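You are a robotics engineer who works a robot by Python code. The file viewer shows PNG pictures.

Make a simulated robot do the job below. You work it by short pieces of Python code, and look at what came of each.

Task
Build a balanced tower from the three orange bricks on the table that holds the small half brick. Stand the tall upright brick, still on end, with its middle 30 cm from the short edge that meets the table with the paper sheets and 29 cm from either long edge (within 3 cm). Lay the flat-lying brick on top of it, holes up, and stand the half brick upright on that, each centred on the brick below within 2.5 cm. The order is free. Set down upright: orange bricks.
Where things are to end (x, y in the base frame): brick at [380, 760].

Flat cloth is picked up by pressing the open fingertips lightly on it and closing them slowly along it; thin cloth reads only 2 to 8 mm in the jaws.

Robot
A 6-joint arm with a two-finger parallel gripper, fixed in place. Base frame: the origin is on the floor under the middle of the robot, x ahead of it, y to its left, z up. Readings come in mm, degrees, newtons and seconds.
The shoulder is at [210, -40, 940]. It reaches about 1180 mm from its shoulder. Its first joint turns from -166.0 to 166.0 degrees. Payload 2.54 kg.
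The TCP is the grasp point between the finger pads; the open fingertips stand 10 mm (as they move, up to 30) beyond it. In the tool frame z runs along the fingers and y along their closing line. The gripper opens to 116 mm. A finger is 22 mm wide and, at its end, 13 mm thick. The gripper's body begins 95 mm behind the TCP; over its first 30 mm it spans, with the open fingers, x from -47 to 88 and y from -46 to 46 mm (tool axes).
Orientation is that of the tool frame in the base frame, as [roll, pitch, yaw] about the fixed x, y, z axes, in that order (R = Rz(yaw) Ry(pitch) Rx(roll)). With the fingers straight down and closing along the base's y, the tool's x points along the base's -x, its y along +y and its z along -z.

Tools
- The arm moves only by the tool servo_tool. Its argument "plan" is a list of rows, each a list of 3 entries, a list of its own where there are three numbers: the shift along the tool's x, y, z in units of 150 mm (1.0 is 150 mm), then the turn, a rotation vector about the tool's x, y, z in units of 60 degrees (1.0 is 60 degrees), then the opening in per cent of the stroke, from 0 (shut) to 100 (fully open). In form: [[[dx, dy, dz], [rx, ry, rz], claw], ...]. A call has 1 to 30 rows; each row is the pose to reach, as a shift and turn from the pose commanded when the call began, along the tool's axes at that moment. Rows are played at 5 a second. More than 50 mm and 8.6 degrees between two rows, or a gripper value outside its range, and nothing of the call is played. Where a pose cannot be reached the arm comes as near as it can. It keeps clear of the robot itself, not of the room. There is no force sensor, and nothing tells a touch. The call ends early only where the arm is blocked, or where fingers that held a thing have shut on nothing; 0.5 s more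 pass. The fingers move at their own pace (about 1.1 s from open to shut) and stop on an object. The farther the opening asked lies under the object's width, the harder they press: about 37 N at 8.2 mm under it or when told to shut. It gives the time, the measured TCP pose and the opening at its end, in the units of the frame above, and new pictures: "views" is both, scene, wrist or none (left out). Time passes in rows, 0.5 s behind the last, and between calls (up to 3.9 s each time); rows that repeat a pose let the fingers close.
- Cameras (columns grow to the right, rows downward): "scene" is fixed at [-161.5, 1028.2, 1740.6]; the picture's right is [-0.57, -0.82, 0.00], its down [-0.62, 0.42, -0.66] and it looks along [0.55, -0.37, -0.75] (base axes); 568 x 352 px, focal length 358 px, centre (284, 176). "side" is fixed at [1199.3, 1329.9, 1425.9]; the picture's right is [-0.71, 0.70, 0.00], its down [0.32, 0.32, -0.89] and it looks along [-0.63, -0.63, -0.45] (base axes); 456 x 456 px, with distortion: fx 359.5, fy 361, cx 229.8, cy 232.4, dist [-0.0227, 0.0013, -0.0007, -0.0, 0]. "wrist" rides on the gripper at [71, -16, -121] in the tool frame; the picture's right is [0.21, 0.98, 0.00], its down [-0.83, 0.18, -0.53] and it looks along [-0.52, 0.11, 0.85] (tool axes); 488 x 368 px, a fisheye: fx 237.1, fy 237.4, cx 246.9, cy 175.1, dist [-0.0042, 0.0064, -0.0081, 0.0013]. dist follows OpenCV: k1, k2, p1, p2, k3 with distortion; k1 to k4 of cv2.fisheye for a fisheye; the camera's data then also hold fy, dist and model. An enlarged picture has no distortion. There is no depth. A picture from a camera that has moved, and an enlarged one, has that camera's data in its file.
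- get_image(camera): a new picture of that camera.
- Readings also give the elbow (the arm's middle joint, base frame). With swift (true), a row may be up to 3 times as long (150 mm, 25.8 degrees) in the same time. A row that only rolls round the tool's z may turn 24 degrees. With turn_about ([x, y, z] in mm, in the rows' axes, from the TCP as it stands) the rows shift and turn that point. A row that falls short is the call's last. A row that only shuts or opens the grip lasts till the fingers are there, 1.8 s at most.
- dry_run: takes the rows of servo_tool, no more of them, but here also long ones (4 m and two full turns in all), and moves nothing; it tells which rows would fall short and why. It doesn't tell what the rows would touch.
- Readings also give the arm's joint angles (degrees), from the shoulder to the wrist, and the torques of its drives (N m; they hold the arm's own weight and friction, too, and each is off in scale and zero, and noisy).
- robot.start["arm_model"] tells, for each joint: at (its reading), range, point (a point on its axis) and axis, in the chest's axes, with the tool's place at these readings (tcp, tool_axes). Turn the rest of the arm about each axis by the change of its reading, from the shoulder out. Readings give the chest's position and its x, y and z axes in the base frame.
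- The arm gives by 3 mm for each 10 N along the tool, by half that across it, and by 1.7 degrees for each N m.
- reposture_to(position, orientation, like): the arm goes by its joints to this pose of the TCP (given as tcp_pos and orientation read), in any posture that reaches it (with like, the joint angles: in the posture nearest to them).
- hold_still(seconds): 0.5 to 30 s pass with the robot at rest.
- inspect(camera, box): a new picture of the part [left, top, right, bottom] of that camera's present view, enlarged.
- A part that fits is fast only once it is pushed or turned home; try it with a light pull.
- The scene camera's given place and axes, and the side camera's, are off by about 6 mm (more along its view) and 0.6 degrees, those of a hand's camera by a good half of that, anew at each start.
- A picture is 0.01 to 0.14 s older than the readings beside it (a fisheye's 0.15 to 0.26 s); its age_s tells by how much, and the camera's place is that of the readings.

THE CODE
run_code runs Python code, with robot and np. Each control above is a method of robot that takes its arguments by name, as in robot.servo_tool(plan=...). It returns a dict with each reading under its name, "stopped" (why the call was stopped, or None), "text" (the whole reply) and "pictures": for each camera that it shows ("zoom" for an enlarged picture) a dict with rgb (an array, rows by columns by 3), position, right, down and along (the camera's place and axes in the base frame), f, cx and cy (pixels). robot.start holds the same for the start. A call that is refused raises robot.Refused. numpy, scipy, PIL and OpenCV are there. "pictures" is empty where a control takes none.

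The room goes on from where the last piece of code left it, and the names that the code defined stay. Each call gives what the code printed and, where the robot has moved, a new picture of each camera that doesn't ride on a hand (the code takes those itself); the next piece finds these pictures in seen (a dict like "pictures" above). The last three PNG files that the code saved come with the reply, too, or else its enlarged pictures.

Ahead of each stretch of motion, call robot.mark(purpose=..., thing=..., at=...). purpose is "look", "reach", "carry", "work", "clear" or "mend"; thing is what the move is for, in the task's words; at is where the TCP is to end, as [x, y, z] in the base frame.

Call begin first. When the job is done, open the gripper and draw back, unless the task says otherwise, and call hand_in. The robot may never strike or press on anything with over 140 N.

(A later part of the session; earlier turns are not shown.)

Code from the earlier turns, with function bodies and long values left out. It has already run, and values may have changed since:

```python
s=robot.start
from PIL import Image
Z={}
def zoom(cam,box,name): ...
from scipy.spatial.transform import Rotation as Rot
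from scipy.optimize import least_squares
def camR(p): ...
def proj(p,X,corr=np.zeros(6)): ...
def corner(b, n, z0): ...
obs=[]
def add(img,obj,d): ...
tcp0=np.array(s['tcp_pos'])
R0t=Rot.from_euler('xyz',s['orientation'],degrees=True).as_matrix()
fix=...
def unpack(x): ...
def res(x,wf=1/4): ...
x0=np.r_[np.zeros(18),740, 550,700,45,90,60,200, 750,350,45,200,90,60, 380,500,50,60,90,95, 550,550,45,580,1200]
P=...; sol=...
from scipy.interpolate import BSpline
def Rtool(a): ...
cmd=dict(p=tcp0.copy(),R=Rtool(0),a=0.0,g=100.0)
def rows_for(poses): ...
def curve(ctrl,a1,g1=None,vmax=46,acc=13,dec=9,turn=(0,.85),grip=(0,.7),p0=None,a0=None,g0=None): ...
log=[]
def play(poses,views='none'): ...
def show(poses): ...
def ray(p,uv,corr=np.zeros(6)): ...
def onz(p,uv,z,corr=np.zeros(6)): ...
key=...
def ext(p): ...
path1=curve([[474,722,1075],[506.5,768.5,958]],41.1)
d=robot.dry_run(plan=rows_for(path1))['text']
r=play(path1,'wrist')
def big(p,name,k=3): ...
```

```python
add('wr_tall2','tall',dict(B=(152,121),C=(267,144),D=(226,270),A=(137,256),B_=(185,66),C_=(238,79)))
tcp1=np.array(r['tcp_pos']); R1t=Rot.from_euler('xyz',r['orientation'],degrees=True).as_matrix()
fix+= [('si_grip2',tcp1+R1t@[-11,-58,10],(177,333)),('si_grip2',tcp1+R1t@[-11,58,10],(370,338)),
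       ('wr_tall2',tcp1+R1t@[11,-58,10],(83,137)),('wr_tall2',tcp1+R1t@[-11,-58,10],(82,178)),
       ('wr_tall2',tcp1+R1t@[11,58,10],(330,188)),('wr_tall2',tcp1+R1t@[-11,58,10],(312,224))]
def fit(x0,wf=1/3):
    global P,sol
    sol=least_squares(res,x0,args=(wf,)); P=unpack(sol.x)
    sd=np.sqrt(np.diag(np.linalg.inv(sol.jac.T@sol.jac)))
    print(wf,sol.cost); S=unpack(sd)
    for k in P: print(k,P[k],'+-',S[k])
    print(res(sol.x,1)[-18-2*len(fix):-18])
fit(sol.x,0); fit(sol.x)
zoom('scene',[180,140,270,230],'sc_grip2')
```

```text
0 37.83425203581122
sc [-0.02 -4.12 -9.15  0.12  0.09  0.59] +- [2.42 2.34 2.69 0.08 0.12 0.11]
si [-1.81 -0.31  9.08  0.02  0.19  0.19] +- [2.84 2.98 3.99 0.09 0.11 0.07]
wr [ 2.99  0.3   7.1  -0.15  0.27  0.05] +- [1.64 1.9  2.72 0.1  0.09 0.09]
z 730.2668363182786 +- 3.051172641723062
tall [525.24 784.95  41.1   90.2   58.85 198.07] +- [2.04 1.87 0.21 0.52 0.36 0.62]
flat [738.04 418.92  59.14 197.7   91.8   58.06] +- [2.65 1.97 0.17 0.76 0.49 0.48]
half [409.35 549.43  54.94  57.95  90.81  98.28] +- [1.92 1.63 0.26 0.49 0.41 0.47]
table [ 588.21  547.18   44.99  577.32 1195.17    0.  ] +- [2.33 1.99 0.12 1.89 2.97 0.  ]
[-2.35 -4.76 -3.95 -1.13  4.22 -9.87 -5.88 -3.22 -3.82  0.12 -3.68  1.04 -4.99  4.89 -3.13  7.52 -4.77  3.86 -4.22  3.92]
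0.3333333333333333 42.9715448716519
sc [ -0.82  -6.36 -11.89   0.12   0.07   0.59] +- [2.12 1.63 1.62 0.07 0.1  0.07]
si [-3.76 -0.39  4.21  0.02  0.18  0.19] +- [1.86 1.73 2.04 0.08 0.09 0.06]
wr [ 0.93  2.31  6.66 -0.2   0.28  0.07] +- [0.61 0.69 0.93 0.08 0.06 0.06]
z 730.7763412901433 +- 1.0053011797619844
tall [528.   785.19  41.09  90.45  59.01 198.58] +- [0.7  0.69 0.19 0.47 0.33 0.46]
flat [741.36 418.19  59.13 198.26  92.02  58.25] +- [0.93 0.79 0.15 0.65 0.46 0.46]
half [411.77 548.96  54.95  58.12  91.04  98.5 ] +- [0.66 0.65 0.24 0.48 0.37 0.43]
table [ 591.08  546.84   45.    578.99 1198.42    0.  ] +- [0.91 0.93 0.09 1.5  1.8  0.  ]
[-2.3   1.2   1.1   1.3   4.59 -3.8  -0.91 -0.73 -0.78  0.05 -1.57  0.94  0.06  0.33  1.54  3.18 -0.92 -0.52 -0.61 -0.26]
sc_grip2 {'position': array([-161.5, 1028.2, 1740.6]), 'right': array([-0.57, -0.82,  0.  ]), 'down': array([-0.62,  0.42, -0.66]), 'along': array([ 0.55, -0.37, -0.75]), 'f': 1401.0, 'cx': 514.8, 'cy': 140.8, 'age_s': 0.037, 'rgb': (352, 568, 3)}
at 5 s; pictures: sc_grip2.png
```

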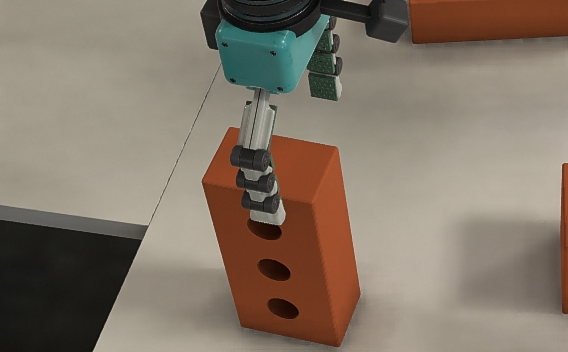

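```python
pa=curve([[527.5,784.7,925],[527.5,784.7,893]],41.1,vmax=25,acc=10,dec=7)
pa.append((pa[-1][0],41.1,0))
robot.mark(purpose='reach',thing='tall upright brick',at=[528,785,894])
r=play(pa,'wrist'); big(r['pictures']['wrist'],'w',2)
zoom('side',[195,190,335,330],'si_g');zoom('scene',[175,140,275,240],'sc_g')
```

```text
cmd [527.5 784.7 893. ] 41.1 0 | stopped: None
clock: 8.5
tcp_pos: [526.8, 787.6, 895.9]
orientation: [-179.9, 0.2, -138.9]
opening: 59.6
joint angles: [-69.1, 60.7, 0.0, 92.1, -0.1, 89.8, 27.9]
joint torques: [-1.15, -40.3, 0.39, -16.7, 0.2, -0.22, 0.02]
elbow: [345.6, 323.8, 1156.6]
joints allow a turn about the tool's z of: [140.0, -200.0]
chest position: [210.9, 2.7, 939.9]
chest axes: [[1.0, 0.0, -0.0007], [0.0, 1.0, -0.0021], [0.0007, 0.0021, 1.0]]
si_g {'position': array([1199.3, 1329.9, 1425.9]), 'right': array([-0.71,  0.7 ,  0.  ]), 'down': array([ 0.32,  0.32, -0.89]), 'along': array([-0.63, -0.63, -0.45]), 'f': 1166.8, 'cx': 113.1, 'cy': 138.1, 'age_s': 0.024, 'rgb': (456, 456, 3)}
sc_g {'position': array([-161.5, 1028.2, 1740.6]), 'right': array([-0.57, -0.82,  0.  ]), 'down': array([-0.62,  0.42, -0.66]), 'along': array([ 0.55, -0.37, -0.75]), 'f': 1260.9, 'cx': 491.7, 'cy': 126.7, 'age_s': 0.043, 'rgb': (352, 568, 3)}
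at 9 s; pictures: scene, side, w.png, si_g.png, sc_g.png
```

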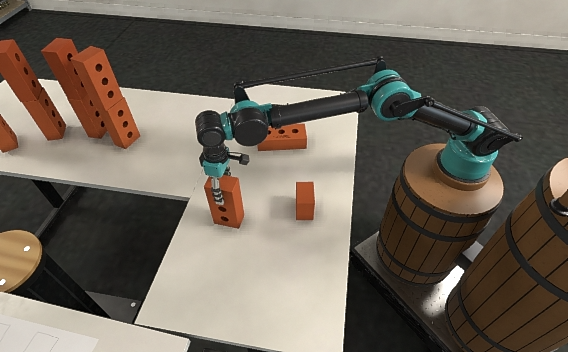

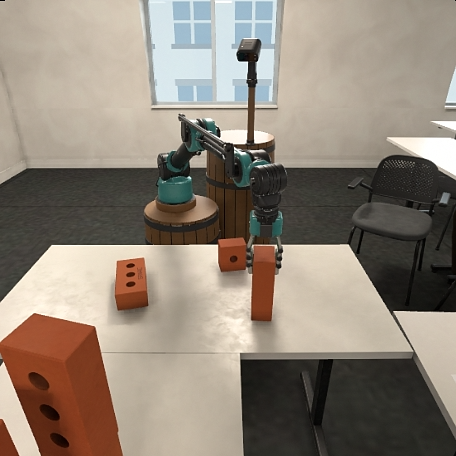

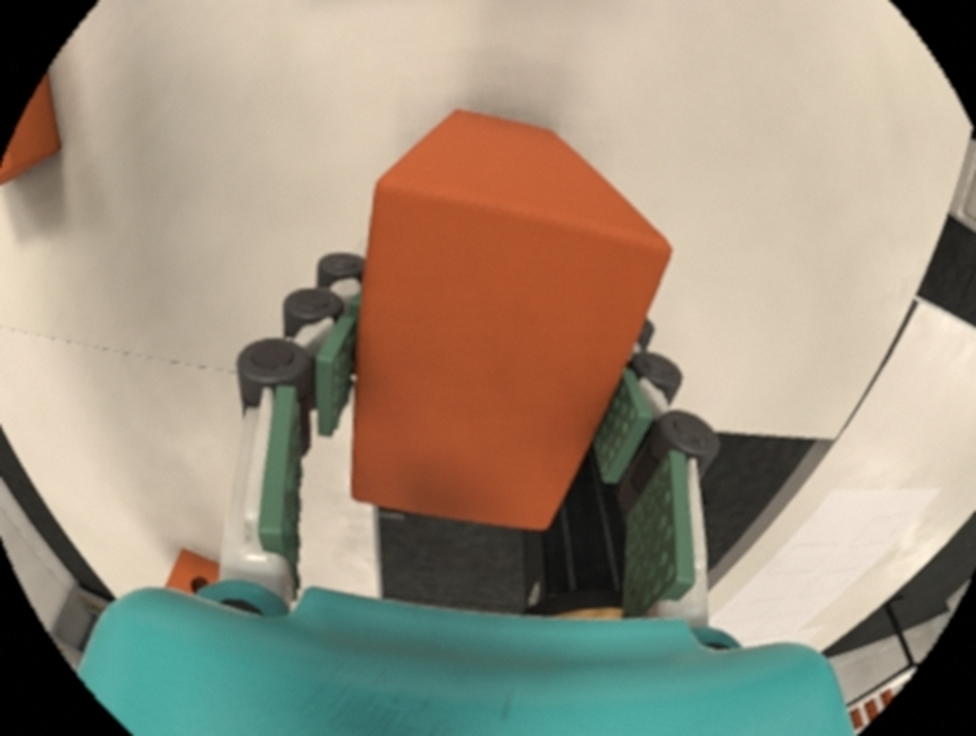

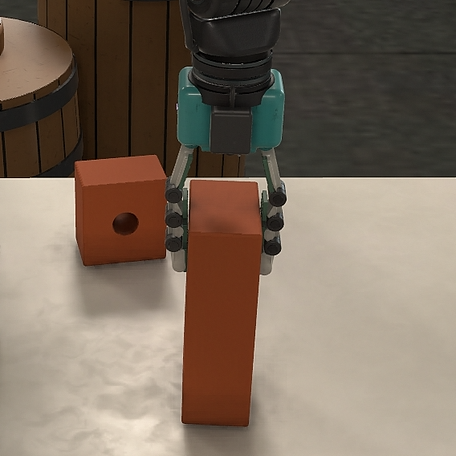

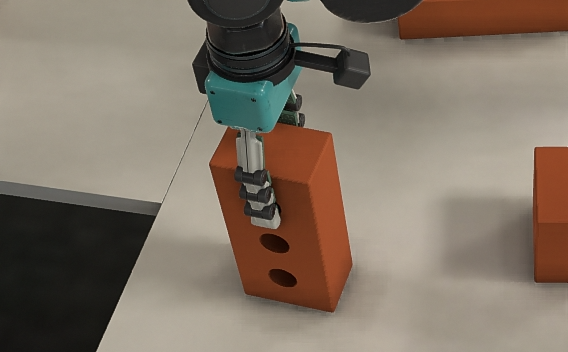

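```python
zoom('wrist',[120,30,400,310],'wr_held0')
T=np.array([379.5,758.5])
pa=curve([[527.5,784.7,938],[*T,938],[*T,906]],45,vmax=30,acc=8,dec=7,turn=(.15,.85))
print(len(pa),max(ext(p) for p,_,_ in pa))
robot.mark(purpose='carry',thing='tall upright brick',at=[380,759,894])
r=play(pa)
zoom('wrist',[120,30,400,310],'wr_held1')
zoom('side',[230,190,370,330],'si_g')
```

```text
wr_held0 {'position': array([ 483.3,  728.1, 1017.2]), 'right': array([-0.8 ,  0.59, -0.  ]), 'down': array([0.5 , 0.68, 0.53]), 'along': array([ 0.32,  0.43, -0.85]), 'f': 300.8, 'cx': 213.4, 'cy': 255.9, 'age_s': 0.211, 'rgb': (488, 488, 3)}
11 908.0028895199324
cmd [379.5 758.5 906. ] 45.0 0.0 | stopped: None
clock: 11.0
tcp_pos: [378.8, 759.9, 908.3]
orientation: [179.7, 0.1, -135.1]
opening: 59.6
joint angles: [-78.1, 47.6, 0.0, 102.4, 0.2, 89.7, 33.1]
joint torques: [-0.33, -36.96, 0.37, -18.24, 0.0, 0.12, 0.0]
elbow: [279.2, 280.3, 1240.5]
joints allow a turn about the tool's z of: [140.0, -200.0]
chest position: [210.8, 2.8, 939.9]
chest axes: [[1.0, 0.0, -0.0006], [0.0, 1.0, -0.0022], [0.0006, 0.0022, 1.0]]
wr_held1 {'position': array([ 341.1,  698.2, 1029.6]), 'right': array([-0.84,  0.54,  0.  ]), 'down': array([0.46, 0.71, 0.54]), 'along': array([ 0.29,  0.45, -0.84]), 'f': 300.8, 'cx': 213.4, 'cy': 255.9, 'age_s': 0.215, 'rgb': (488, 488, 3)}
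si_g {'position': array([1199.3, 1329.9, 1425.9]), 'right': array([-0.71,  0.7 ,  0.  ]), 'down': array([ 0.32,  0.32, -0.89]), 'along': array([-0.63, -0.63, -0.45]), 'f': 1164.1, 'cx': -0.7, 'cy': 138.1, 'age_s': 0.028, 'rgb': (456, 456, 3)}
at 11 s; pictures: scene, side, wr_held0.png, wr_held1.png, si_g.png
```

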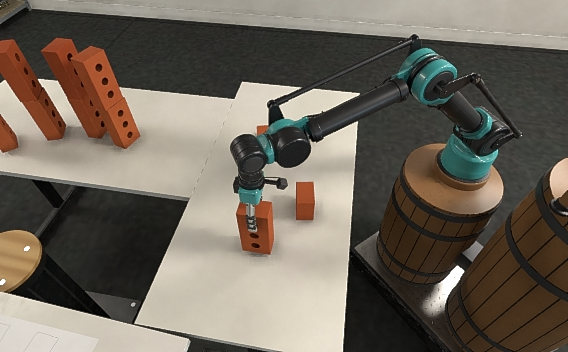

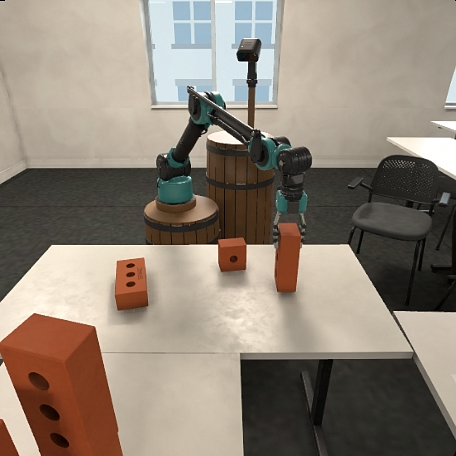

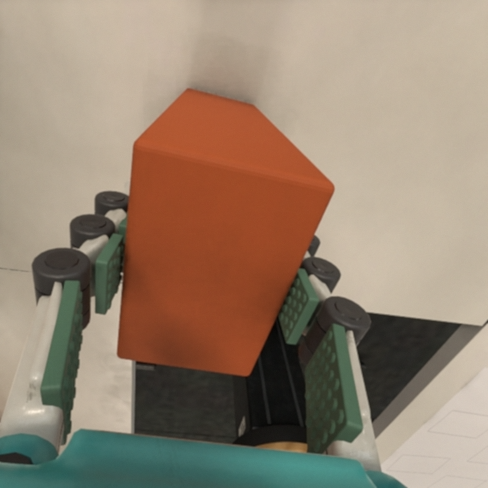

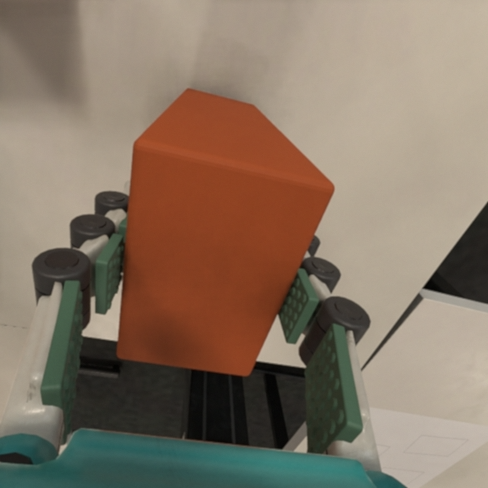

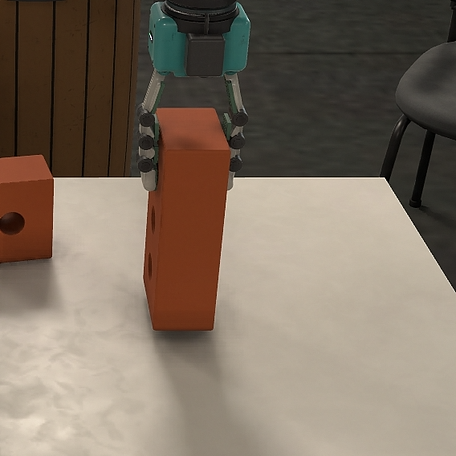

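```python
pa=[(np.r_[T,z],45,0) for z in (901.5,897,894,892.3)]
r=play(pa)
robot.mark(purpose='clear',thing='tall upright brick',at=[380,759,894])
r=play([(cmd['p'],45,100)])
zoom('wrist',[120,30,400,310],'wr_tall3')
zoom('side',[250,215,335,300],'si_tall3')
zoom('scene',[220,190,290,260],'sc_tall3')
```

```text
cmd [379.5 758.5 892.3] 45 0 | stopped: None
clock: 12.0
tcp_pos: [378.0, 760.4, 896.3]
orientation: [179.8, 0.2, -135.1]
opening: 59.6
joint angles: [-78.1, 48.1, 0.0, 103.8, 0.1, 89.7, 33.1]
joint torques: [0.35, -35.02, 0.78, -14.92, 0.01, 0.12, -0.05]
elbow: [278.5, 284.1, 1235.8]
joints allow a turn about the tool's z of: [140.0, -200.0]
chest position: [210.6, 2.5, 939.9]
chest axes: [[1.0, 0.0, -0.0005], [0.0, 1.0, -0.0019], [0.0005, 0.0019, 1.0]]
cmd [379.5 758.5 892.3] 45 100 | stopped: None
clock: 13.2
tcp_pos: [379.1, 760.1, 894.4]
orientation: [179.8, 0.0, -135.0]
opening: 115.5
joint angles: [-78.1, 48.2, 0.0, 103.9, 0.1, 89.8, 33.1]
joint torques: [-0.88, -36.79, 0.37, -17.71, -0.02, 0.05, -0.02]
elbow: [279.9, 283.7, 1235.7]
joints allow a turn about the tool's z of: [140.0, -200.0]
chest position: [210.8, 2.7, 939.9]
chest axes: [[1.0, 0.0, -0.0006], [0.0, 1.0, -0.0021], [0.0006, 0.0021, 1.0]]
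wr_tall3 {'position': array([ 340.7,  697.9, 1016. ]), 'right': array([-0.84,  0.54,  0.  ]), 'down': array([0.46, 0.71, 0.54]), 'along': array([ 0.29,  0.45, -0.84]), 'f': 300.8, 'cx': 213.4, 'cy': 255.9, 'age_s': 0.219, 'rgb': (488, 488, 3)}
si_tall3 {'position': array([1199.3, 1329.9, 1425.9]), 'right': array([-0.71,  0.7 ,  0.  ]), 'down': array([ 0.32,  0.32, -0.89]), 'along': array([-0.63, -0.63, -0.45]), 'f': 1921.3, 'cx': -108.2, 'cy': 93.5, 'age_s': 0.032, 'rgb': (456, 456, 3)}
sc_tall3 {'position': array([-161.5, 1028.2, 1740.6]), 'right': array([-0.57, -0.82,  0.  ]), 'down': array([-0.62,  0.42, -0.66]), 'along': array([ 0.55, -0.37, -0.75]), 'f': 1801.2, 'cx': 429.8, 'cy': -70.4, 'age_s': 0.018, 'rgb': (352, 568, 3)}
at 13 s; pictures: scene, side, wr_tall3.png, si_tall3.png, sc_tall3.png
```

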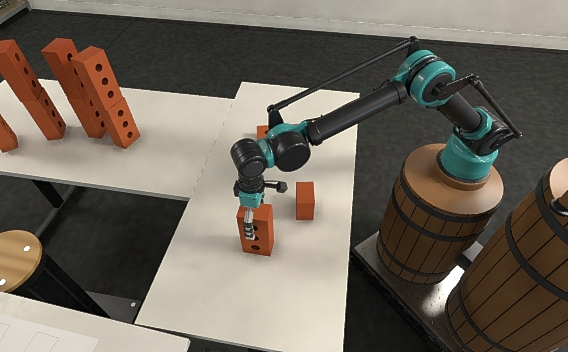

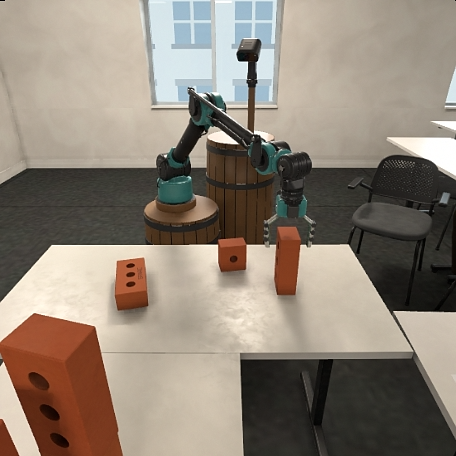

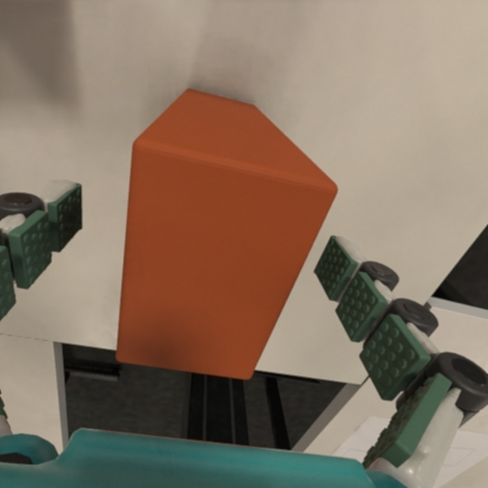

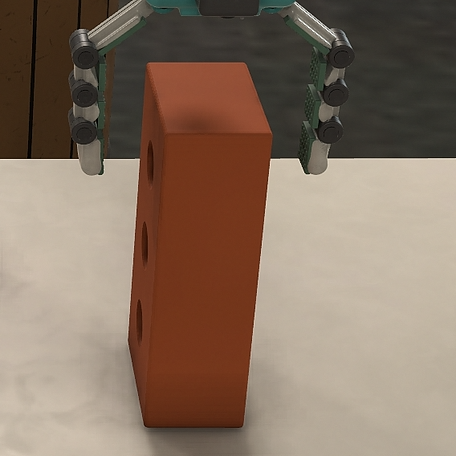

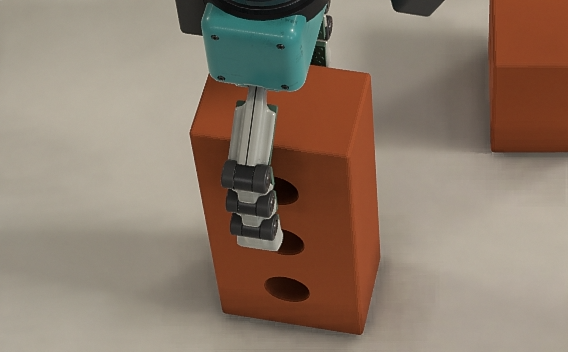

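```python
def fitbox(ob,b0,z0,free_z=True):
    def rr(x):
        b=np.r_[x[:3],b0[3:]]; z=x[3] if free_z else z0
        return np.concatenate([proj(Z[img],corner(b,n,z),P[img[:2]])[0]-np.array(uv) for img,d in ob.items() for n,uv in d.items()])
    so=least_squares(rr,np.r_[b0[:3],z0]); print(so.x,'rms',np.sqrt(np.mean(so.fun**2))); return so.x
ob={'wr_tall3':dict(B=(133,144),C=(339,188),D=(251,380),A=(115,361),B_=(188,88),C_=(255,105)),
    'si_tall3':dict(A=(162,133),D=(272,133),C=(246,62),B=(147,62),A_=(143,428),D_=(244,427)),
    'sc_tall3':dict(B=(371,73),C=(348,157),D=(189,132),D_=(222,312),C_=(362,335))}
b0=np.r_[T,45,P['tall'][3:]]
for k in ob: fitbox({k:ob[k]},b0,P['z'],False)
tallpos=fitbox(ob,b0,P['z'])
F=P['flat'][:2]+[0,-1]
pa=curve([[*T,950],[*T,1000],[*F,975],[*F,822]],59.1,turn=(.2,.85),acc=11)
show(pa)
d=robot.dry_run(plan=rows_for(pa))['text']; print(d)
assert 'every row' in d
assert all(np.linalg.norm(p[:2]-T)<8 or p[2]>955 or np.linalg.norm(p[:2]-T)>180 for p,_,_ in pa)
robot.mark(purpose='reach',thing='flat-lying brick',at=[741,418,764])
r=play(pa)
zoom('wrist',[100,10,420,330],'wr_flat2')
zoom('side',[75,200,195,320],'si_g')
```

```text
[380.83 759.28  44.97 730.78] rms 1.2924669558521764
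[379.49 759.43  44.28 730.78] rms 0.8683214450123425
[379.91 759.45  44.27 730.78] rms 0.5252711079367465
[380.55 759.42  44.82 730.59] rms 1.2544784181430264
[379.5  758.5  898.52] 45.0 100.0
[379.5  758.5  915.11] 45.0 100.0
[379.5  758.5  942.07] 45.0 100.0
[380.77 757.3  978.92] 45.0 100.0
[410.97 728.82 989.33] 45.0 100.0
[442.47 699.11 991.45] 45.3 100.0
[474.01 669.35 991.55] 46.3 100.0
[505.55 639.61 990.61] 47.9 100.0
[537.08 609.87 989.  ] 49.8 100.0
[568.58 580.16 986.86] 51.8 100.0
[599.98 550.54 982.71] 53.9 100.0
[631.05 521.24 975.27] 55.9 100.0
[661.35 492.65 963.36] 57.5 100.0
[689.95 465.68 945.19] 58.6 100.0
[714.77 442.27 918.66] 59.1 100.0
[730.82 427.13 887.67] 59.1 100.0
[738.23 420.15 859.84] 59.1 100.0
[740.78 417.74 838.94] 59.1 100.0
[741.33 417.22 826.24] 59.1 100.0
[741.36 417.19 822.  ] 59.1 100.0
every row is in reach
cmd [741.36 417.19 822.  ] 59.1 100.0 | stopped: None
clock: 17.7
tcp_pos: [739.1, 419.4, 823.7]
orientation: [179.9, -0.1, -121.1]
opening: 115.5
joint angles: [-40.9, 37.7, 0.0, 124.1, 0.1, 90.0, -18.1]
joint torques: [-0.59, -30.25, 0.59, -15.98, -0.07, 0.12, 0.01]
elbow: [418.4, 139.5, 1293.1]
joints allow a turn about the tool's z of: [190.0, -150.0]
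chest position: [209.7, 1.2, 937.3]
chest axes: [[1.0, -0.0001, -0.0009], [0.0001, 1.0, -0.0011], [0.0009, 0.0011, 1.0]]
wr_flat2 {'position': array([716.2, 349.4, 946.3]), 'right': array([-0.95,  0.32,  0.  ]), 'down': array([0.27, 0.8 , 0.53]), 'along': array([ 0.17,  0.51, -0.85]), 'f': 231.7, 'cx': 213.6, 'cy': 256.0, 'age_s': 0.21, 'rgb': (488, 488, 3)}
si_g {'position': array([1199.3, 1329.9, 1425.9]), 'right': array([-0.71,  0.7 ,  0.  ]), 'down': array([ 0.32,  0.32, -0.89]), 'along': array([-0.63, -0.63, -0.45]), 'f': 1355.5, 'cx': 587.1, 'cy': 123.5, 'age_s': 0.023, 'rgb': (456, 456, 3)}
at 18 s; pictures: scene, side, wr_flat2.png, si_g.png
```

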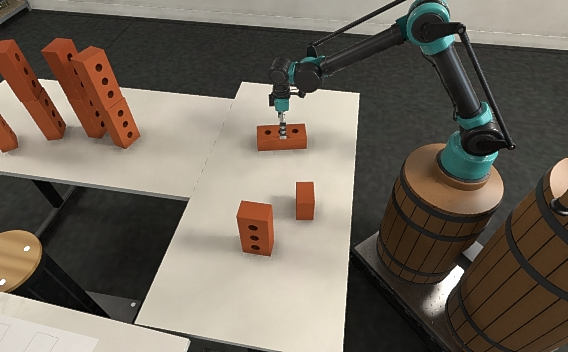

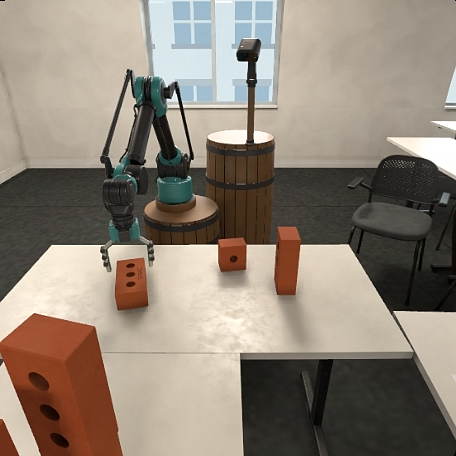

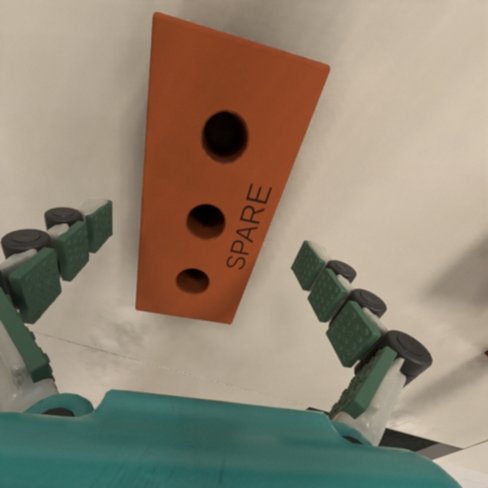

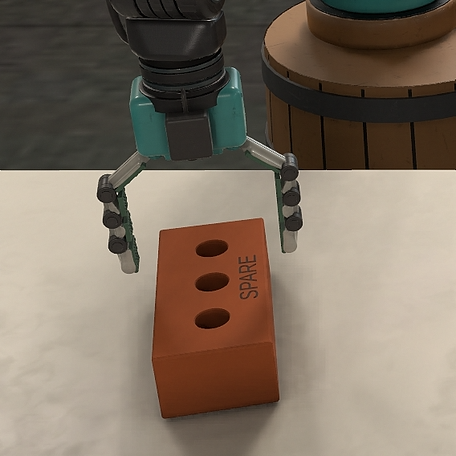

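```python
fp=fitbox({'wr_flat2':dict(B=(154,11),C=(331,66),D=(231,324),A=(135,309))},P['flat'],P['z'])
print(onz(Z['wr_flat2'],(205.5,221),P['z']+58.3,P['wr']))
Rm=Rot.from_euler('xyz',r['orientation'],degrees=True).as_matrix()
print('brick bottom centre in tool',Rm.T@(np.r_[fp[:2],fp[3]]-r['tcp_pos']))
```

```text
[742.74 418.2   58.75 729.81] rms 0.6138687491670896
[742.88 417.61 789.08]
brick bottom centre in tool [-1.01 -3.9  93.89]
at 18 s; pictures: none, as the robot has not moved
```

```python
Fc=np.array([744.3,416.6])
pa=curve([[*Fc,805],[*Fc,761.5]],59.0,vmax=25,acc=10,dec=7)
pa.append((pa[-1][0],59.0,0))
robot.mark(purpose='reach',thing='flat-lying brick',at=[743,418,763])
r=play(pa)
zoom('wrist',[70,0,430,360],'wr_flat3')
zoom('side',[75,200,195,320],'si_g');zoom('scene',[242,90,322,170],'sc_g')
```

```text
cmd [744.3 416.6 761.5] 59.0 0 | stopped: None
clock: 20.5
tcp_pos: [742.7, 418.2, 761.1]
orientation: [179.9, -0.1, -121.1]
opening: 91.8
joint angles: [-40.7, 42.8, 0.0, 130.6, 0.1, 90.1, -18.4]
joint torques: [-0.51, -30.91, 0.13, -13.84, 0.08, 0.11, 0.04]
elbow: [441.0, 157.7, 1263.4]
joints allow a turn about the tool's z of: [190.0, -150.0]
chest position: [209.7, 1.2, 937.3]
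chest axes: [[1.0, 0.0, -0.0008], [0.0, 1.0, -0.0011], [0.0008, 0.0011, 1.0]]
wr_flat3 {'position': array([721.3, 349.6, 884. ]), 'right': array([-0.95,  0.32,  0.  ]), 'down': array([0.27, 0.8 , 0.53]), 'along': array([ 0.17,  0.51, -0.85]), 'f': 179.8, 'cx': 236.0, 'cy': 231.6, 'age_s': 0.198, 'rgb': (488, 488, 3)}
si_g {'position': array([1199.3, 1329.9, 1425.9]), 'right': array([-0.71,  0.7 ,  0.  ]), 'down': array([ 0.32,  0.32, -0.89]), 'along': array([-0.63, -0.63, -0.45]), 'f': 1355.5, 'cx': 587.1, 'cy': 123.5, 'age_s': 0.044, 'rgb': (456, 456, 3)}
sc_g {'position': array([-161.5, 1028.2, 1740.6]), 'right': array([-0.57, -0.82,  0.  ]), 'down': array([-0.62,  0.42, -0.66]), 'along': array([ 0.55, -0.37, -0.75]), 'f': 1576.1, 'cx': 292.8, 'cy': 378.4, 'age_s': 0.03, 'rgb': (352, 568, 3)}
at 21 s; pictures: scene, side, wr_flat3.png, si_g.png, sc_g.png
```

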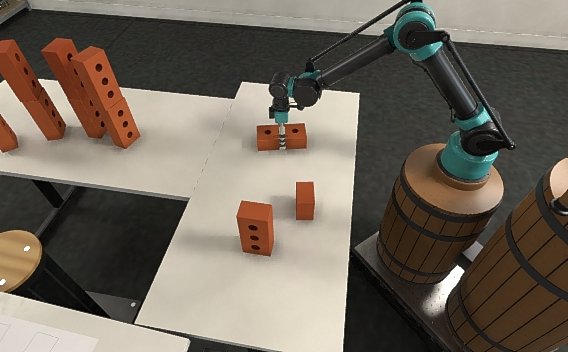

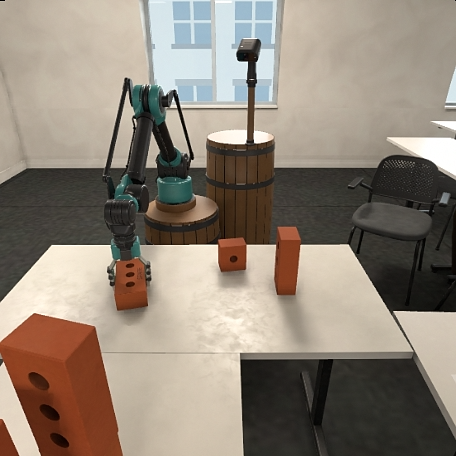

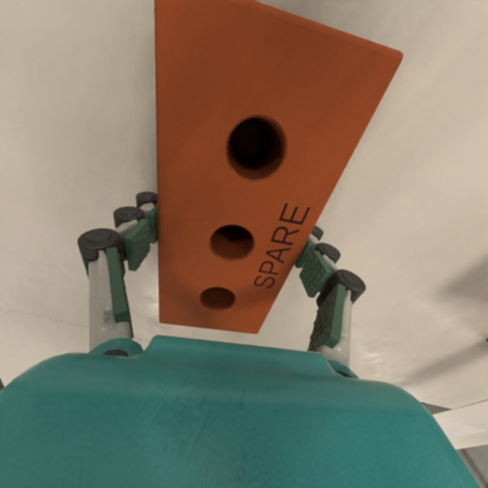

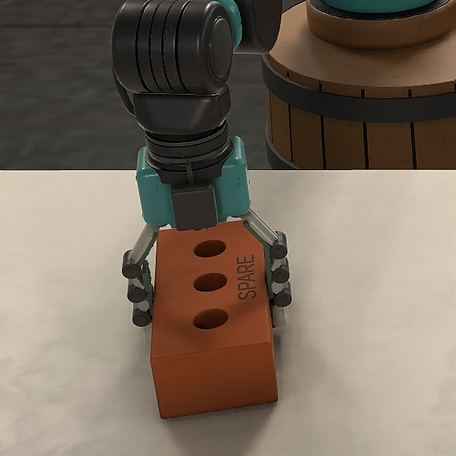

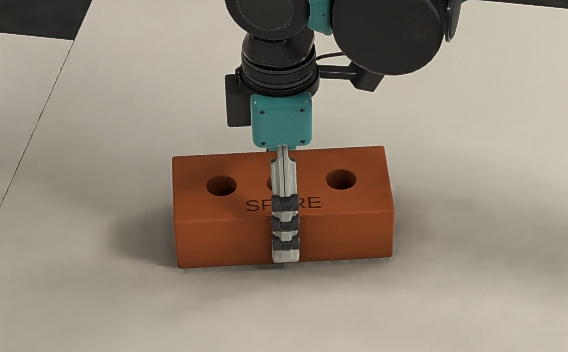

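```python
print(onz(Z['wr_flat3'],(232.5,241.5),730+58.3,P['wr']))
T2=np.array([381.0,758.0])
pa=curve([[*Fc,800],[*Fc+[-20,20],1010],[*T2,1035],[*T2,977]],45.0,turn=(.2,.8),vmax=42,acc=9,dec=7)
show(pa)
d=robot.dry_run(plan=rows_for(pa))['text']; print(d)
assert 'every row' in d
assert all(p[2]>=976.9 or np.linalg.norm(p[:2]-T2)>180 for p,_,_ in pa)
robot.mark(purpose='carry',thing='flat-lying brick',at=[380,759,960])
r=play(pa)
zoom('wrist',[70,0,430,360],'wr_flat4')
zoom('side',[230,180,350,300],'si_g');zoom('scene',[208,168,298,258],'sc_g')
```

```text
[744.51 416.56 788.3 ]
[744.26 416.64 766.82] 59.0 0.0
[743.84 417.06 781.  ] 59.0 0.0
[742.63 418.27 804.  ] 59.0 0.0
[740.38 420.52 835.77] 59.0 0.0
[736.96 423.94 876.28] 59.0 0.0
[732.54 428.32 917.17] 58.9 0.0
[718.28 441.88 953.18] 58.2 0.0
[694.88 463.94 978.95] 57.0 0.0
[667.47 489.69 996.1 ] 55.2 0.0
[ 638.47  516.9  1007.51] 53.3 0.0
[ 608.79  544.72 1015.09] 51.2 0.0
[ 578.79  572.82 1019.94] 49.2 0.0
[ 548.65  601.04 1022.78] 47.4 0.0
[ 518.46  629.31 1024.35] 46.0 0.0
[ 488.25  657.6  1024.64] 45.2 0.0
[ 458.05  685.86 1023.07] 45.0 0.0
[ 430.53  711.63 1018.97] 45.0 0.0
[ 408.45  732.31 1012.11] 45.0 0.0
[ 392.42  747.31 1002.23] 45.0 0.0
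[383.58 755.58 990.17] 45.0 0.0
[381.16 757.85 980.44] 45.0 0.0
[381. 758. 977.] 45.0 0.0
every row is in reach
cmd [381. 758. 977.] 45.0 0.0 | stopped: None
clock: 25.2
tcp_pos: [379.9, 759.3, 979.1]
orientation: [179.9, 0.1, -135.0]
opening: 91.8
joint angles: [-78.0, 45.8, 0.0, 93.6, 0.1, 89.7, 33.0]
joint torques: [-0.46, -36.33, 0.67, -18.5, 0.0, 0.09, 0.0]
elbow: [276.6, 269.6, 1250.5]
joints allow a turn about the tool's z of: [140.0, -200.0]
chest position: [210.2, 3.1, 938.8]
chest axes: [[1.0, 0.0001, -0.0006], [-0.0001, 1.0, -0.0022], [0.0006, 0.0022, 1.0]]
wr_flat4 {'position': array([ 340.4,  696.3, 1099.4]), 'right': array([-0.84,  0.54,  0.  ]), 'down': array([0.45, 0.71, 0.53]), 'along': array([ 0.29,  0.45, -0.84]), 'f': 179.8, 'cx': 236.0, 'cy': 231.6, 'age_s': 0.206, 'rgb': (488, 488, 3)}
si_g {'position': array([1199.3, 1329.9, 1425.9]), 'right': array([-0.71,  0.7 ,  0.  ]), 'down': array([ 0.32,  0.32, -0.89]), 'along': array([-0.63, -0.63, -0.45]), 'f': 1361.0, 'cx': -0.7, 'cy': 198.9, 'age_s': 0.019, 'rgb': (456, 456, 3)}
sc_g {'position': array([-161.5, 1028.2, 1740.6]), 'right': array([-0.57, -0.82,  0.  ]), 'down': array([-0.62,  0.42, -0.66]), 'along': array([ 0.55, -0.37, -0.75]), 'f': 1401.0, 'cx': 405.2, 'cy': 31.3, 'age_s': 0.038, 'rgb': (352, 568, 3)}
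at 25 s; pictures: scene, side, wr_flat4.png, si_g.png, sc_g.png
```

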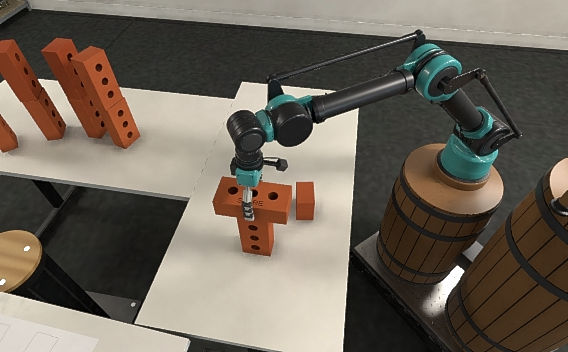

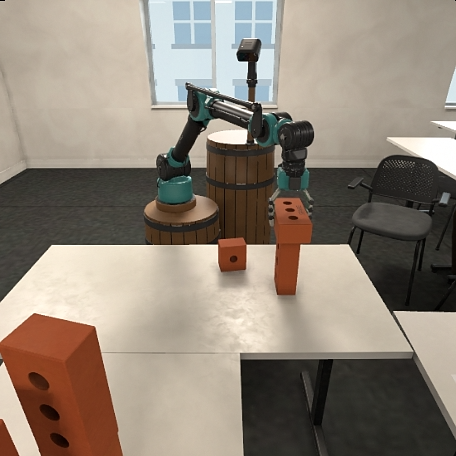

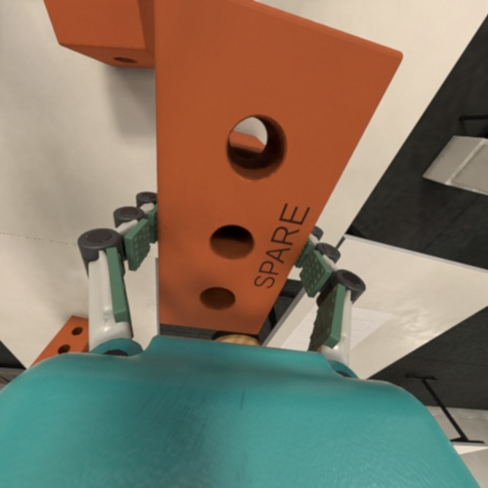

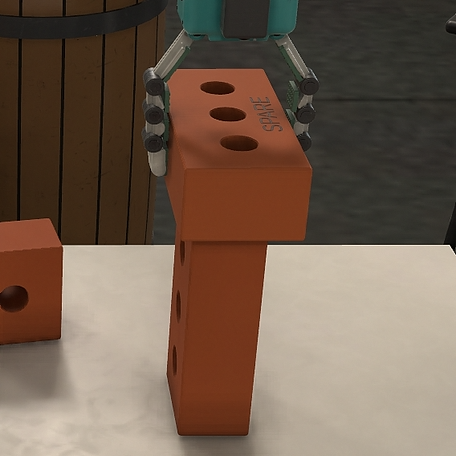

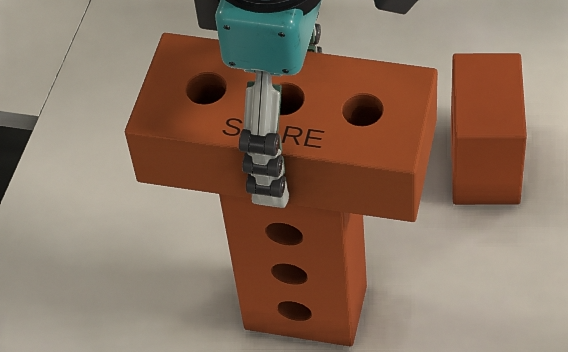

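```python
fl=fitbox({'si_g':dict(A=(184,167),D=(312,167),C=(264,68),A_=(178,240),D_=(305,240)),
           'sc_g':dict(A=(163,32),B=(438,68),C=(424,175),D=(124,131),D_=(137,181),C_=(415,222))},np.r_[T,45,P['flat'][3:]],948)
tl=fitbox({'si_g':dict(A_=(178,435),D_=(248,435)),'sc_g':dict(D_=(244,329),C_=(352,346))},b0,P['z'])
print('gap',fl[3]-tl[3]-P['tall'][5])
```

```text
[379.38 757.34  45.07 946.91] rms 1.9513139543262814
[379.91 759.5   44.97 731.55] rms 0.0480150426806834
gap 16.778773524805217
at 25 s; pictures: none, as the robot has not moved
```

```python
T3=T2+[0.6,1.3]
pa=[(np.r_[T3,z],45,0) for z in (972.5,967,962.5,959.8,958.0)]
r=play(pa)
zoom('side',[230,180,350,300],'si_g');zoom('scene',[208,168,298,258],'sc_g')
```

```text
cmd [381.6 759.3 958. ] 45 0 | stopped: None
clock: 26.4
tcp_pos: [381.6, 760.8, 962.7]
orientation: [180.0, 0.0, -135.0]
opening: 91.8
joint angles: [-78.0, 46.6, 0.0, 95.2, 0.1, 89.8, 32.9]
joint torques: [-1.42, -34.2, 0.44, -14.17, 0.07, 0.16, -0.06]
elbow: [276.8, 275.6, 1246.1]
joints allow a turn about the tool's z of: [140.0, -200.0]
chest position: [210.1, 2.7, 938.8]
chest axes: [[1.0, 0.0, -0.0005], [0.0, 1.0, -0.0018], [0.0005, 0.0018, 1.0]]
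si_g {'position': array([1199.3, 1329.9, 1425.9]), 'right': array([-0.71,  0.7 ,  0.  ]), 'down': array([ 0.32,  0.32, -0.89]), 'along': array([-0.63, -0.63, -0.45]), 'f': 1361.0, 'cx': -0.7, 'cy': 198.9, 'age_s': 0.021, 'rgb': (456, 456, 3)}
sc_g {'position': array([-161.5, 1028.2, 1740.6]), 'right': array([-0.57, -0.82,  0.  ]), 'down': array([-0.62,  0.42, -0.66]), 'along': array([ 0.55, -0.37, -0.75]), 'f': 1401.0, 'cx': 405.2, 'cy': 31.3, 'age_s': 0.04, 'rgb': (352, 568, 3)}
at 26 s; pictures: scene, side, si_g.png, sc_g.png
```

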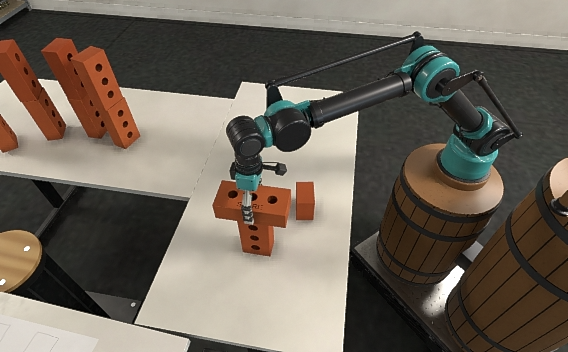

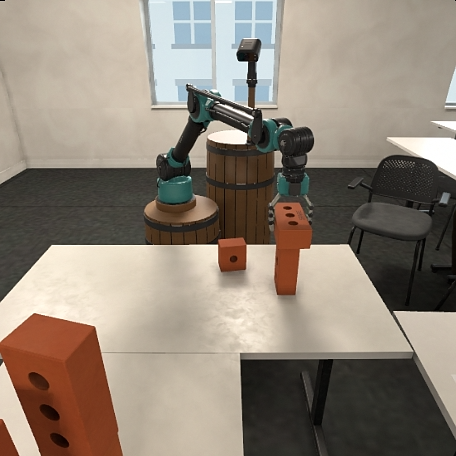

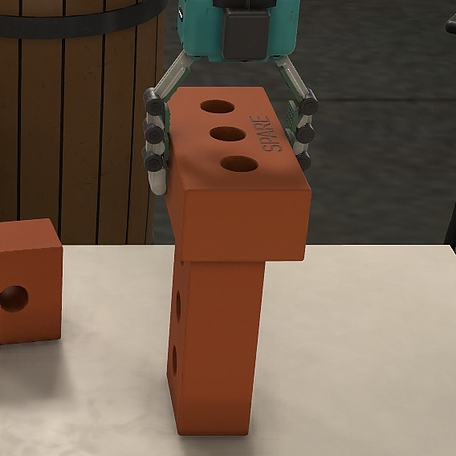

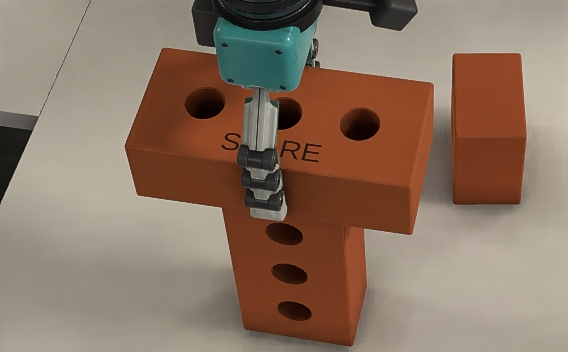

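```python
def gpts():
    pts=[]
    for x in np.linspace(-15,15,3):
        for sy in (-1,1):
            for y in (58,70,82):
                for z in np.linspace(-60,10,8): pts.append([x,sy*y,z])
    for x in np.linspace(-65,110,8):
        for y in np.linspace(-50,50,5):
            for z in (-95,-130,-170): pts.append([x,y,z])
    for t in np.linspace(0,2*np.pi,16):
        for z in (-190,-245): pts.append([85*np.cos(t),85*np.sin(t),z])
    return np.array(pts,float)
def boxdist(X,b,z0):
    c,s_=np.cos(np.radians(b[2])),np.sin(np.radians(b[2]))
    q=(X-[b[0],b[1],z0+b[5]/2])@np.array([[c,-s_,0],[s_,c,0],[0,0,1]])
    return np.linalg.norm(np.maximum(abs(q)-np.array(b[3:6])/2,0),axis=1).min()
flatbox=np.r_[380.5,759,45,P['flat'][3:]]
H=P['half'][:2]+[1.5,-1.5]
pa=curve([[*T3,1015],[*T3,1052],[*H+[6,-8],1052],[*H,930],[*H,862]],55.0,turn=(.25,.8),vmax=36,acc=9,dec=8)
G=gpts()
for p,a,g in pa: print(p,round(a,1),round(boxdist(p+G@Rtool(a).T,flatbox,929.5),1))
cl=[boxdist(p+G@Rtool(a).T,flatbox,929.5) for p,a,g in pa]
d=robot.dry_run(plan=rows_for(pa))['text']; print(d)
assert 'every row' in d and min(cl)>10 and min(cl[4:])>25
robot.mark(purpose='clear',thing='flat-lying brick',at=[381,760,961])
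r=play([(cmd['p'],45,100)])
pa=[(p,a,100) for p,a,g in pa]
robot.mark(purpose='reach',thing='half brick',at=[412,549,797])
r=play(pa)
zoom('wrist',[100,10,420,330],'wr_half2')
zoom('side',[195,160,335,300],'si_g');zoom('scene',[208,150,338,260],'sc_g')
```

```text
[381.6  759.3  963.38] 45.0 11.4
[381.6  759.3  977.71] 45.0 11.4
[ 381.6  759.3 1001. ] 45.0 11.9
[ 381.6   759.3  1033.26] 45.0 37.3
[ 386.74  729.32 1047.78] 45.0 50.0
[ 392.76  694.15 1051.02] 45.4 53.3
[ 398.81  658.85 1051.96] 46.7 54.2
[ 404.82  623.54 1051.04] 48.6 53.3
[ 410.57  588.71 1045.21] 50.7 49.1
[ 415.32  557.43 1029.09] 52.7 51.4
[416.52 543.35 997.24] 54.2 55.2
[415.01 545.14 961.49] 55.0 53.6
[413.96 546.54 925.7 ] 55.0 52.0
[413.48 547.17 897.83] 55.0 51.3
[413.31 547.4  877.93] 55.0 51.0
[413.27 547.45 865.98] 55.0 51.1
[413.27 547.46 862.  ] 55.0 51.5
every row is in reach
cmd [381.6 759.3 958. ] 45 100 | stopped: None
clock: 27.2
tcp_pos: [379.4, 760.9, 960.1]
orientation: [180.0, 0.0, -135.0]
opening: 115.9
joint angles: [-78.0, 46.6, 0.0, 95.6, 0.2, 89.9, 32.9]
joint torques: [-0.7, -36.99, 0.5, -18.38, -0.04, 0.02, 0.02]
elbow: [276.8, 275.6, 1246.1]
joints allow a turn about the tool's z of: [140.0, -200.0]
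chest position: [210.1, 3.0, 938.8]
chest axes: [[1.0, 0.0, -0.0006], [0.0, 1.0, -0.0021], [0.0006, 0.0021, 1.0]]
cmd [413.27 547.46 862.  ] 55.0 100 | stopped: None
clock: 30.9
tcp_pos: [411.4, 547.4, 863.5]
orientation: [180.0, 0.2, -125.3]
opening: 115.9
joint angles: [-71.1, 26.3, 0.0, 125.3, 0.0, 89.8, 16.4]
joint torques: [-0.93, -25.59, 0.83, -15.42, -0.04, 0.06, 0.11]
elbow: [276.4, 146.6, 1341.2]
joints allow a turn about the tool's z of: [150.0, -180.0]
chest position: [211.1, 1.9, 938.6]
chest axes: [[1.0, 0.0, -0.0006], [0.0, 1.0, -0.0014], [0.0006, 0.0014, 1.0]]
wr_half2 {'position': array([382.1, 479.2, 985.5]), 'right': array([-0.92,  0.39, -0.  ]), 'down': array([0.33, 0.78, 0.54]), 'along': array([ 0.21,  0.49, -0.84]), 'f': 231.7, 'cx': 213.6, 'cy': 256.0, 'age_s': 0.215, 'rgb': (488, 488, 3)}
si_g {'position': array([1199.3, 1329.9, 1425.9]), 'right': array([-0.71,  0.7 ,  0.  ]), 'down': array([ 0.32,  0.32, -0.89]), 'along': array([-0.63, -0.63, -0.45]), 'f': 1167.5, 'cx': 113.2, 'cy': 235.4, 'age_s': 0.028, 'rgb': (456, 456, 3)}
sc_g {'position': array([-161.5, 1028.2, 1740.6]), 'right': array([-0.57, -0.82,  0.  ]), 'down': array([-0.62,  0.42, -0.66]), 'along': array([ 0.55, -0.37, -0.75]), 'f': 1146.2, 'cx': 319.2, 'cy': 83.2, 'age_s': 0.014, 'rgb': (352, 568, 3)}
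at 31 s; pictures: scene, side, wr_half2.png, si_g.png, sc_g.png
```

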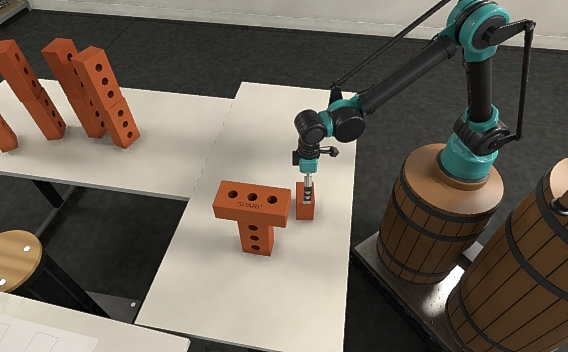

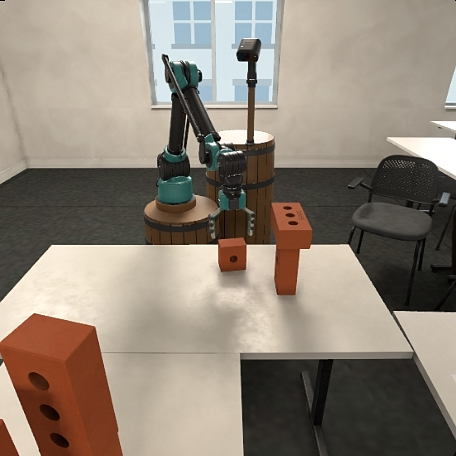

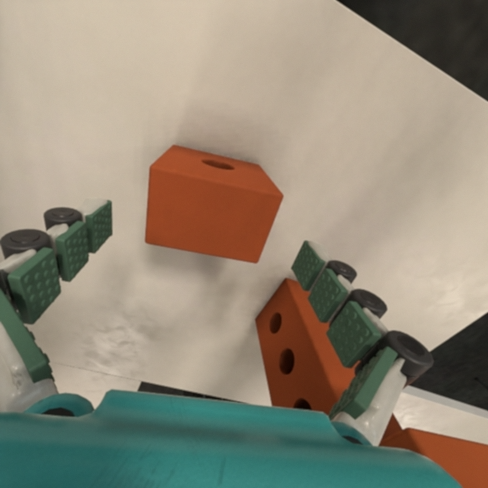

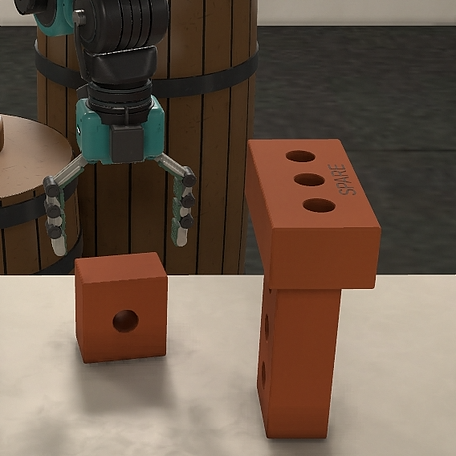

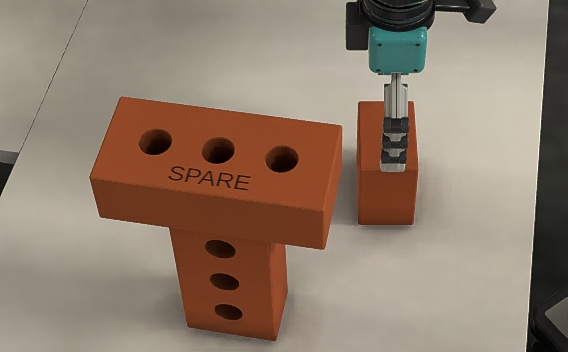

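```python
hp=fitbox({'wr_half2':dict(B=(149,166),C=(284,195),D=(259,263),A=(144,242),B_=(174,145),C_=(259,165))},P['half'],P['z'])
Rm=Rot.from_euler('xyz',r['orientation'],degrees=True).as_matrix()
print('brick bottom centre in tool',Rm.T@(np.r_[hp[:2],hp[3]]-r['tcp_pos']))
fl=fitbox({'si_g':dict(A=(273,227),D=(381,227),C=(337,139),B=(247,139),A_=(269,289),D_=(375,289)),
           'sc_g':dict(A=(121,96),B=(343,125),C=(329,211),D=(89,177),D_=(100,217),C_=(324,249))},np.r_[T,45,P['flat'][3:]],930)
```

```text
[411.71 547.83  55.05 726.63] rms 0.8188719567753647
brick bottom centre in tool [ -0.06  -0.01 136.87]
[381.21 759.67  45.47 930.74] rms 1.1538757826809876
at 31 s; pictures: none, as the robot has not moved
```

```python
Hc=H+[0,0.4]
pa=curve([[*Hc,794]],55.2,vmax=25,acc=10,dec=7)
print([round(boxdist(p+G@Rtool(a).T,flatbox,930.5),1) for p,a,g in pa])
assert min(boxdist(p+G@Rtool(a).T,flatbox,930.5) for p,a,g in pa)>30
pa.append((pa[-1][0],55.2,0))
robot.mark(purpose='reach',thing='half brick',at=[412,548,795])
r=play(pa)
zoom('wrist',[100,10,420,330],'wr_half3')
zoom('side',[195,160,335,300],'si_g');zoom('scene',[208,150,338,260],'sc_g')
```

```text
[np.float64(52.8), np.float64(57.9), np.float64(51.9), np.float64(47.1), np.float64(46.5), np.float64(46.5)]
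cmd [413.27 547.86 794.  ] 55.2 0 | stopped: None
clock: 34.0
tcp_pos: [411.8, 549.8, 796.4]
orientation: [-180.0, 0.0, -124.8]
opening: 92.1
joint angles: [-71.1, 32.3, 0.0, 133.9, 0.0, 90.0, 15.9]
joint torques: [-0.56, -26.87, 0.11, -13.69, 0.11, 0.02, -0.05]
elbow: [286.2, 186.0, 1315.0]
joints allow a turn about the tool's z of: [150.0, -180.0]
chest position: [211.1, 1.9, 938.6]
chest axes: [[1.0, 0.0, -0.0006], [0.0, 1.0, -0.0014], [0.0006, 0.0014, 1.0]]
wr_half3 {'position': array([383.8, 481.3, 917. ]), 'right': array([-0.92,  0.38, -0.  ]), 'down': array([0.32, 0.78, 0.53]), 'along': array([ 0.2 ,  0.49, -0.85]), 'f': 231.7, 'cx': 213.6, 'cy': 256.0, 'age_s': 0.221, 'rgb': (488, 488, 3)}
si_g {'position': array([1199.3, 1329.9, 1425.9]), 'right': array([-0.71,  0.7 ,  0.  ]), 'down': array([ 0.32,  0.32, -0.89]), 'along': array([-0.63, -0.63, -0.45]), 'f': 1167.5, 'cx': 113.2, 'cy': 235.4, 'age_s': 0.034, 'rgb': (456, 456, 3)}
sc_g {'position': array([-161.5, 1028.2, 1740.6]), 'right': array([-0.57, -0.82,  0.  ]), 'down': array([-0.62,  0.42, -0.66]), 'along': array([ 0.55, -0.37, -0.75]), 'f': 1146.2, 'cx': 319.2, 'cy': 83.2, 'age_s': 0.02, 'rgb': (352, 568, 3)}
at 34 s; pictures: scene, side, wr_half3.png, si_g.png, sc_g.png
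```

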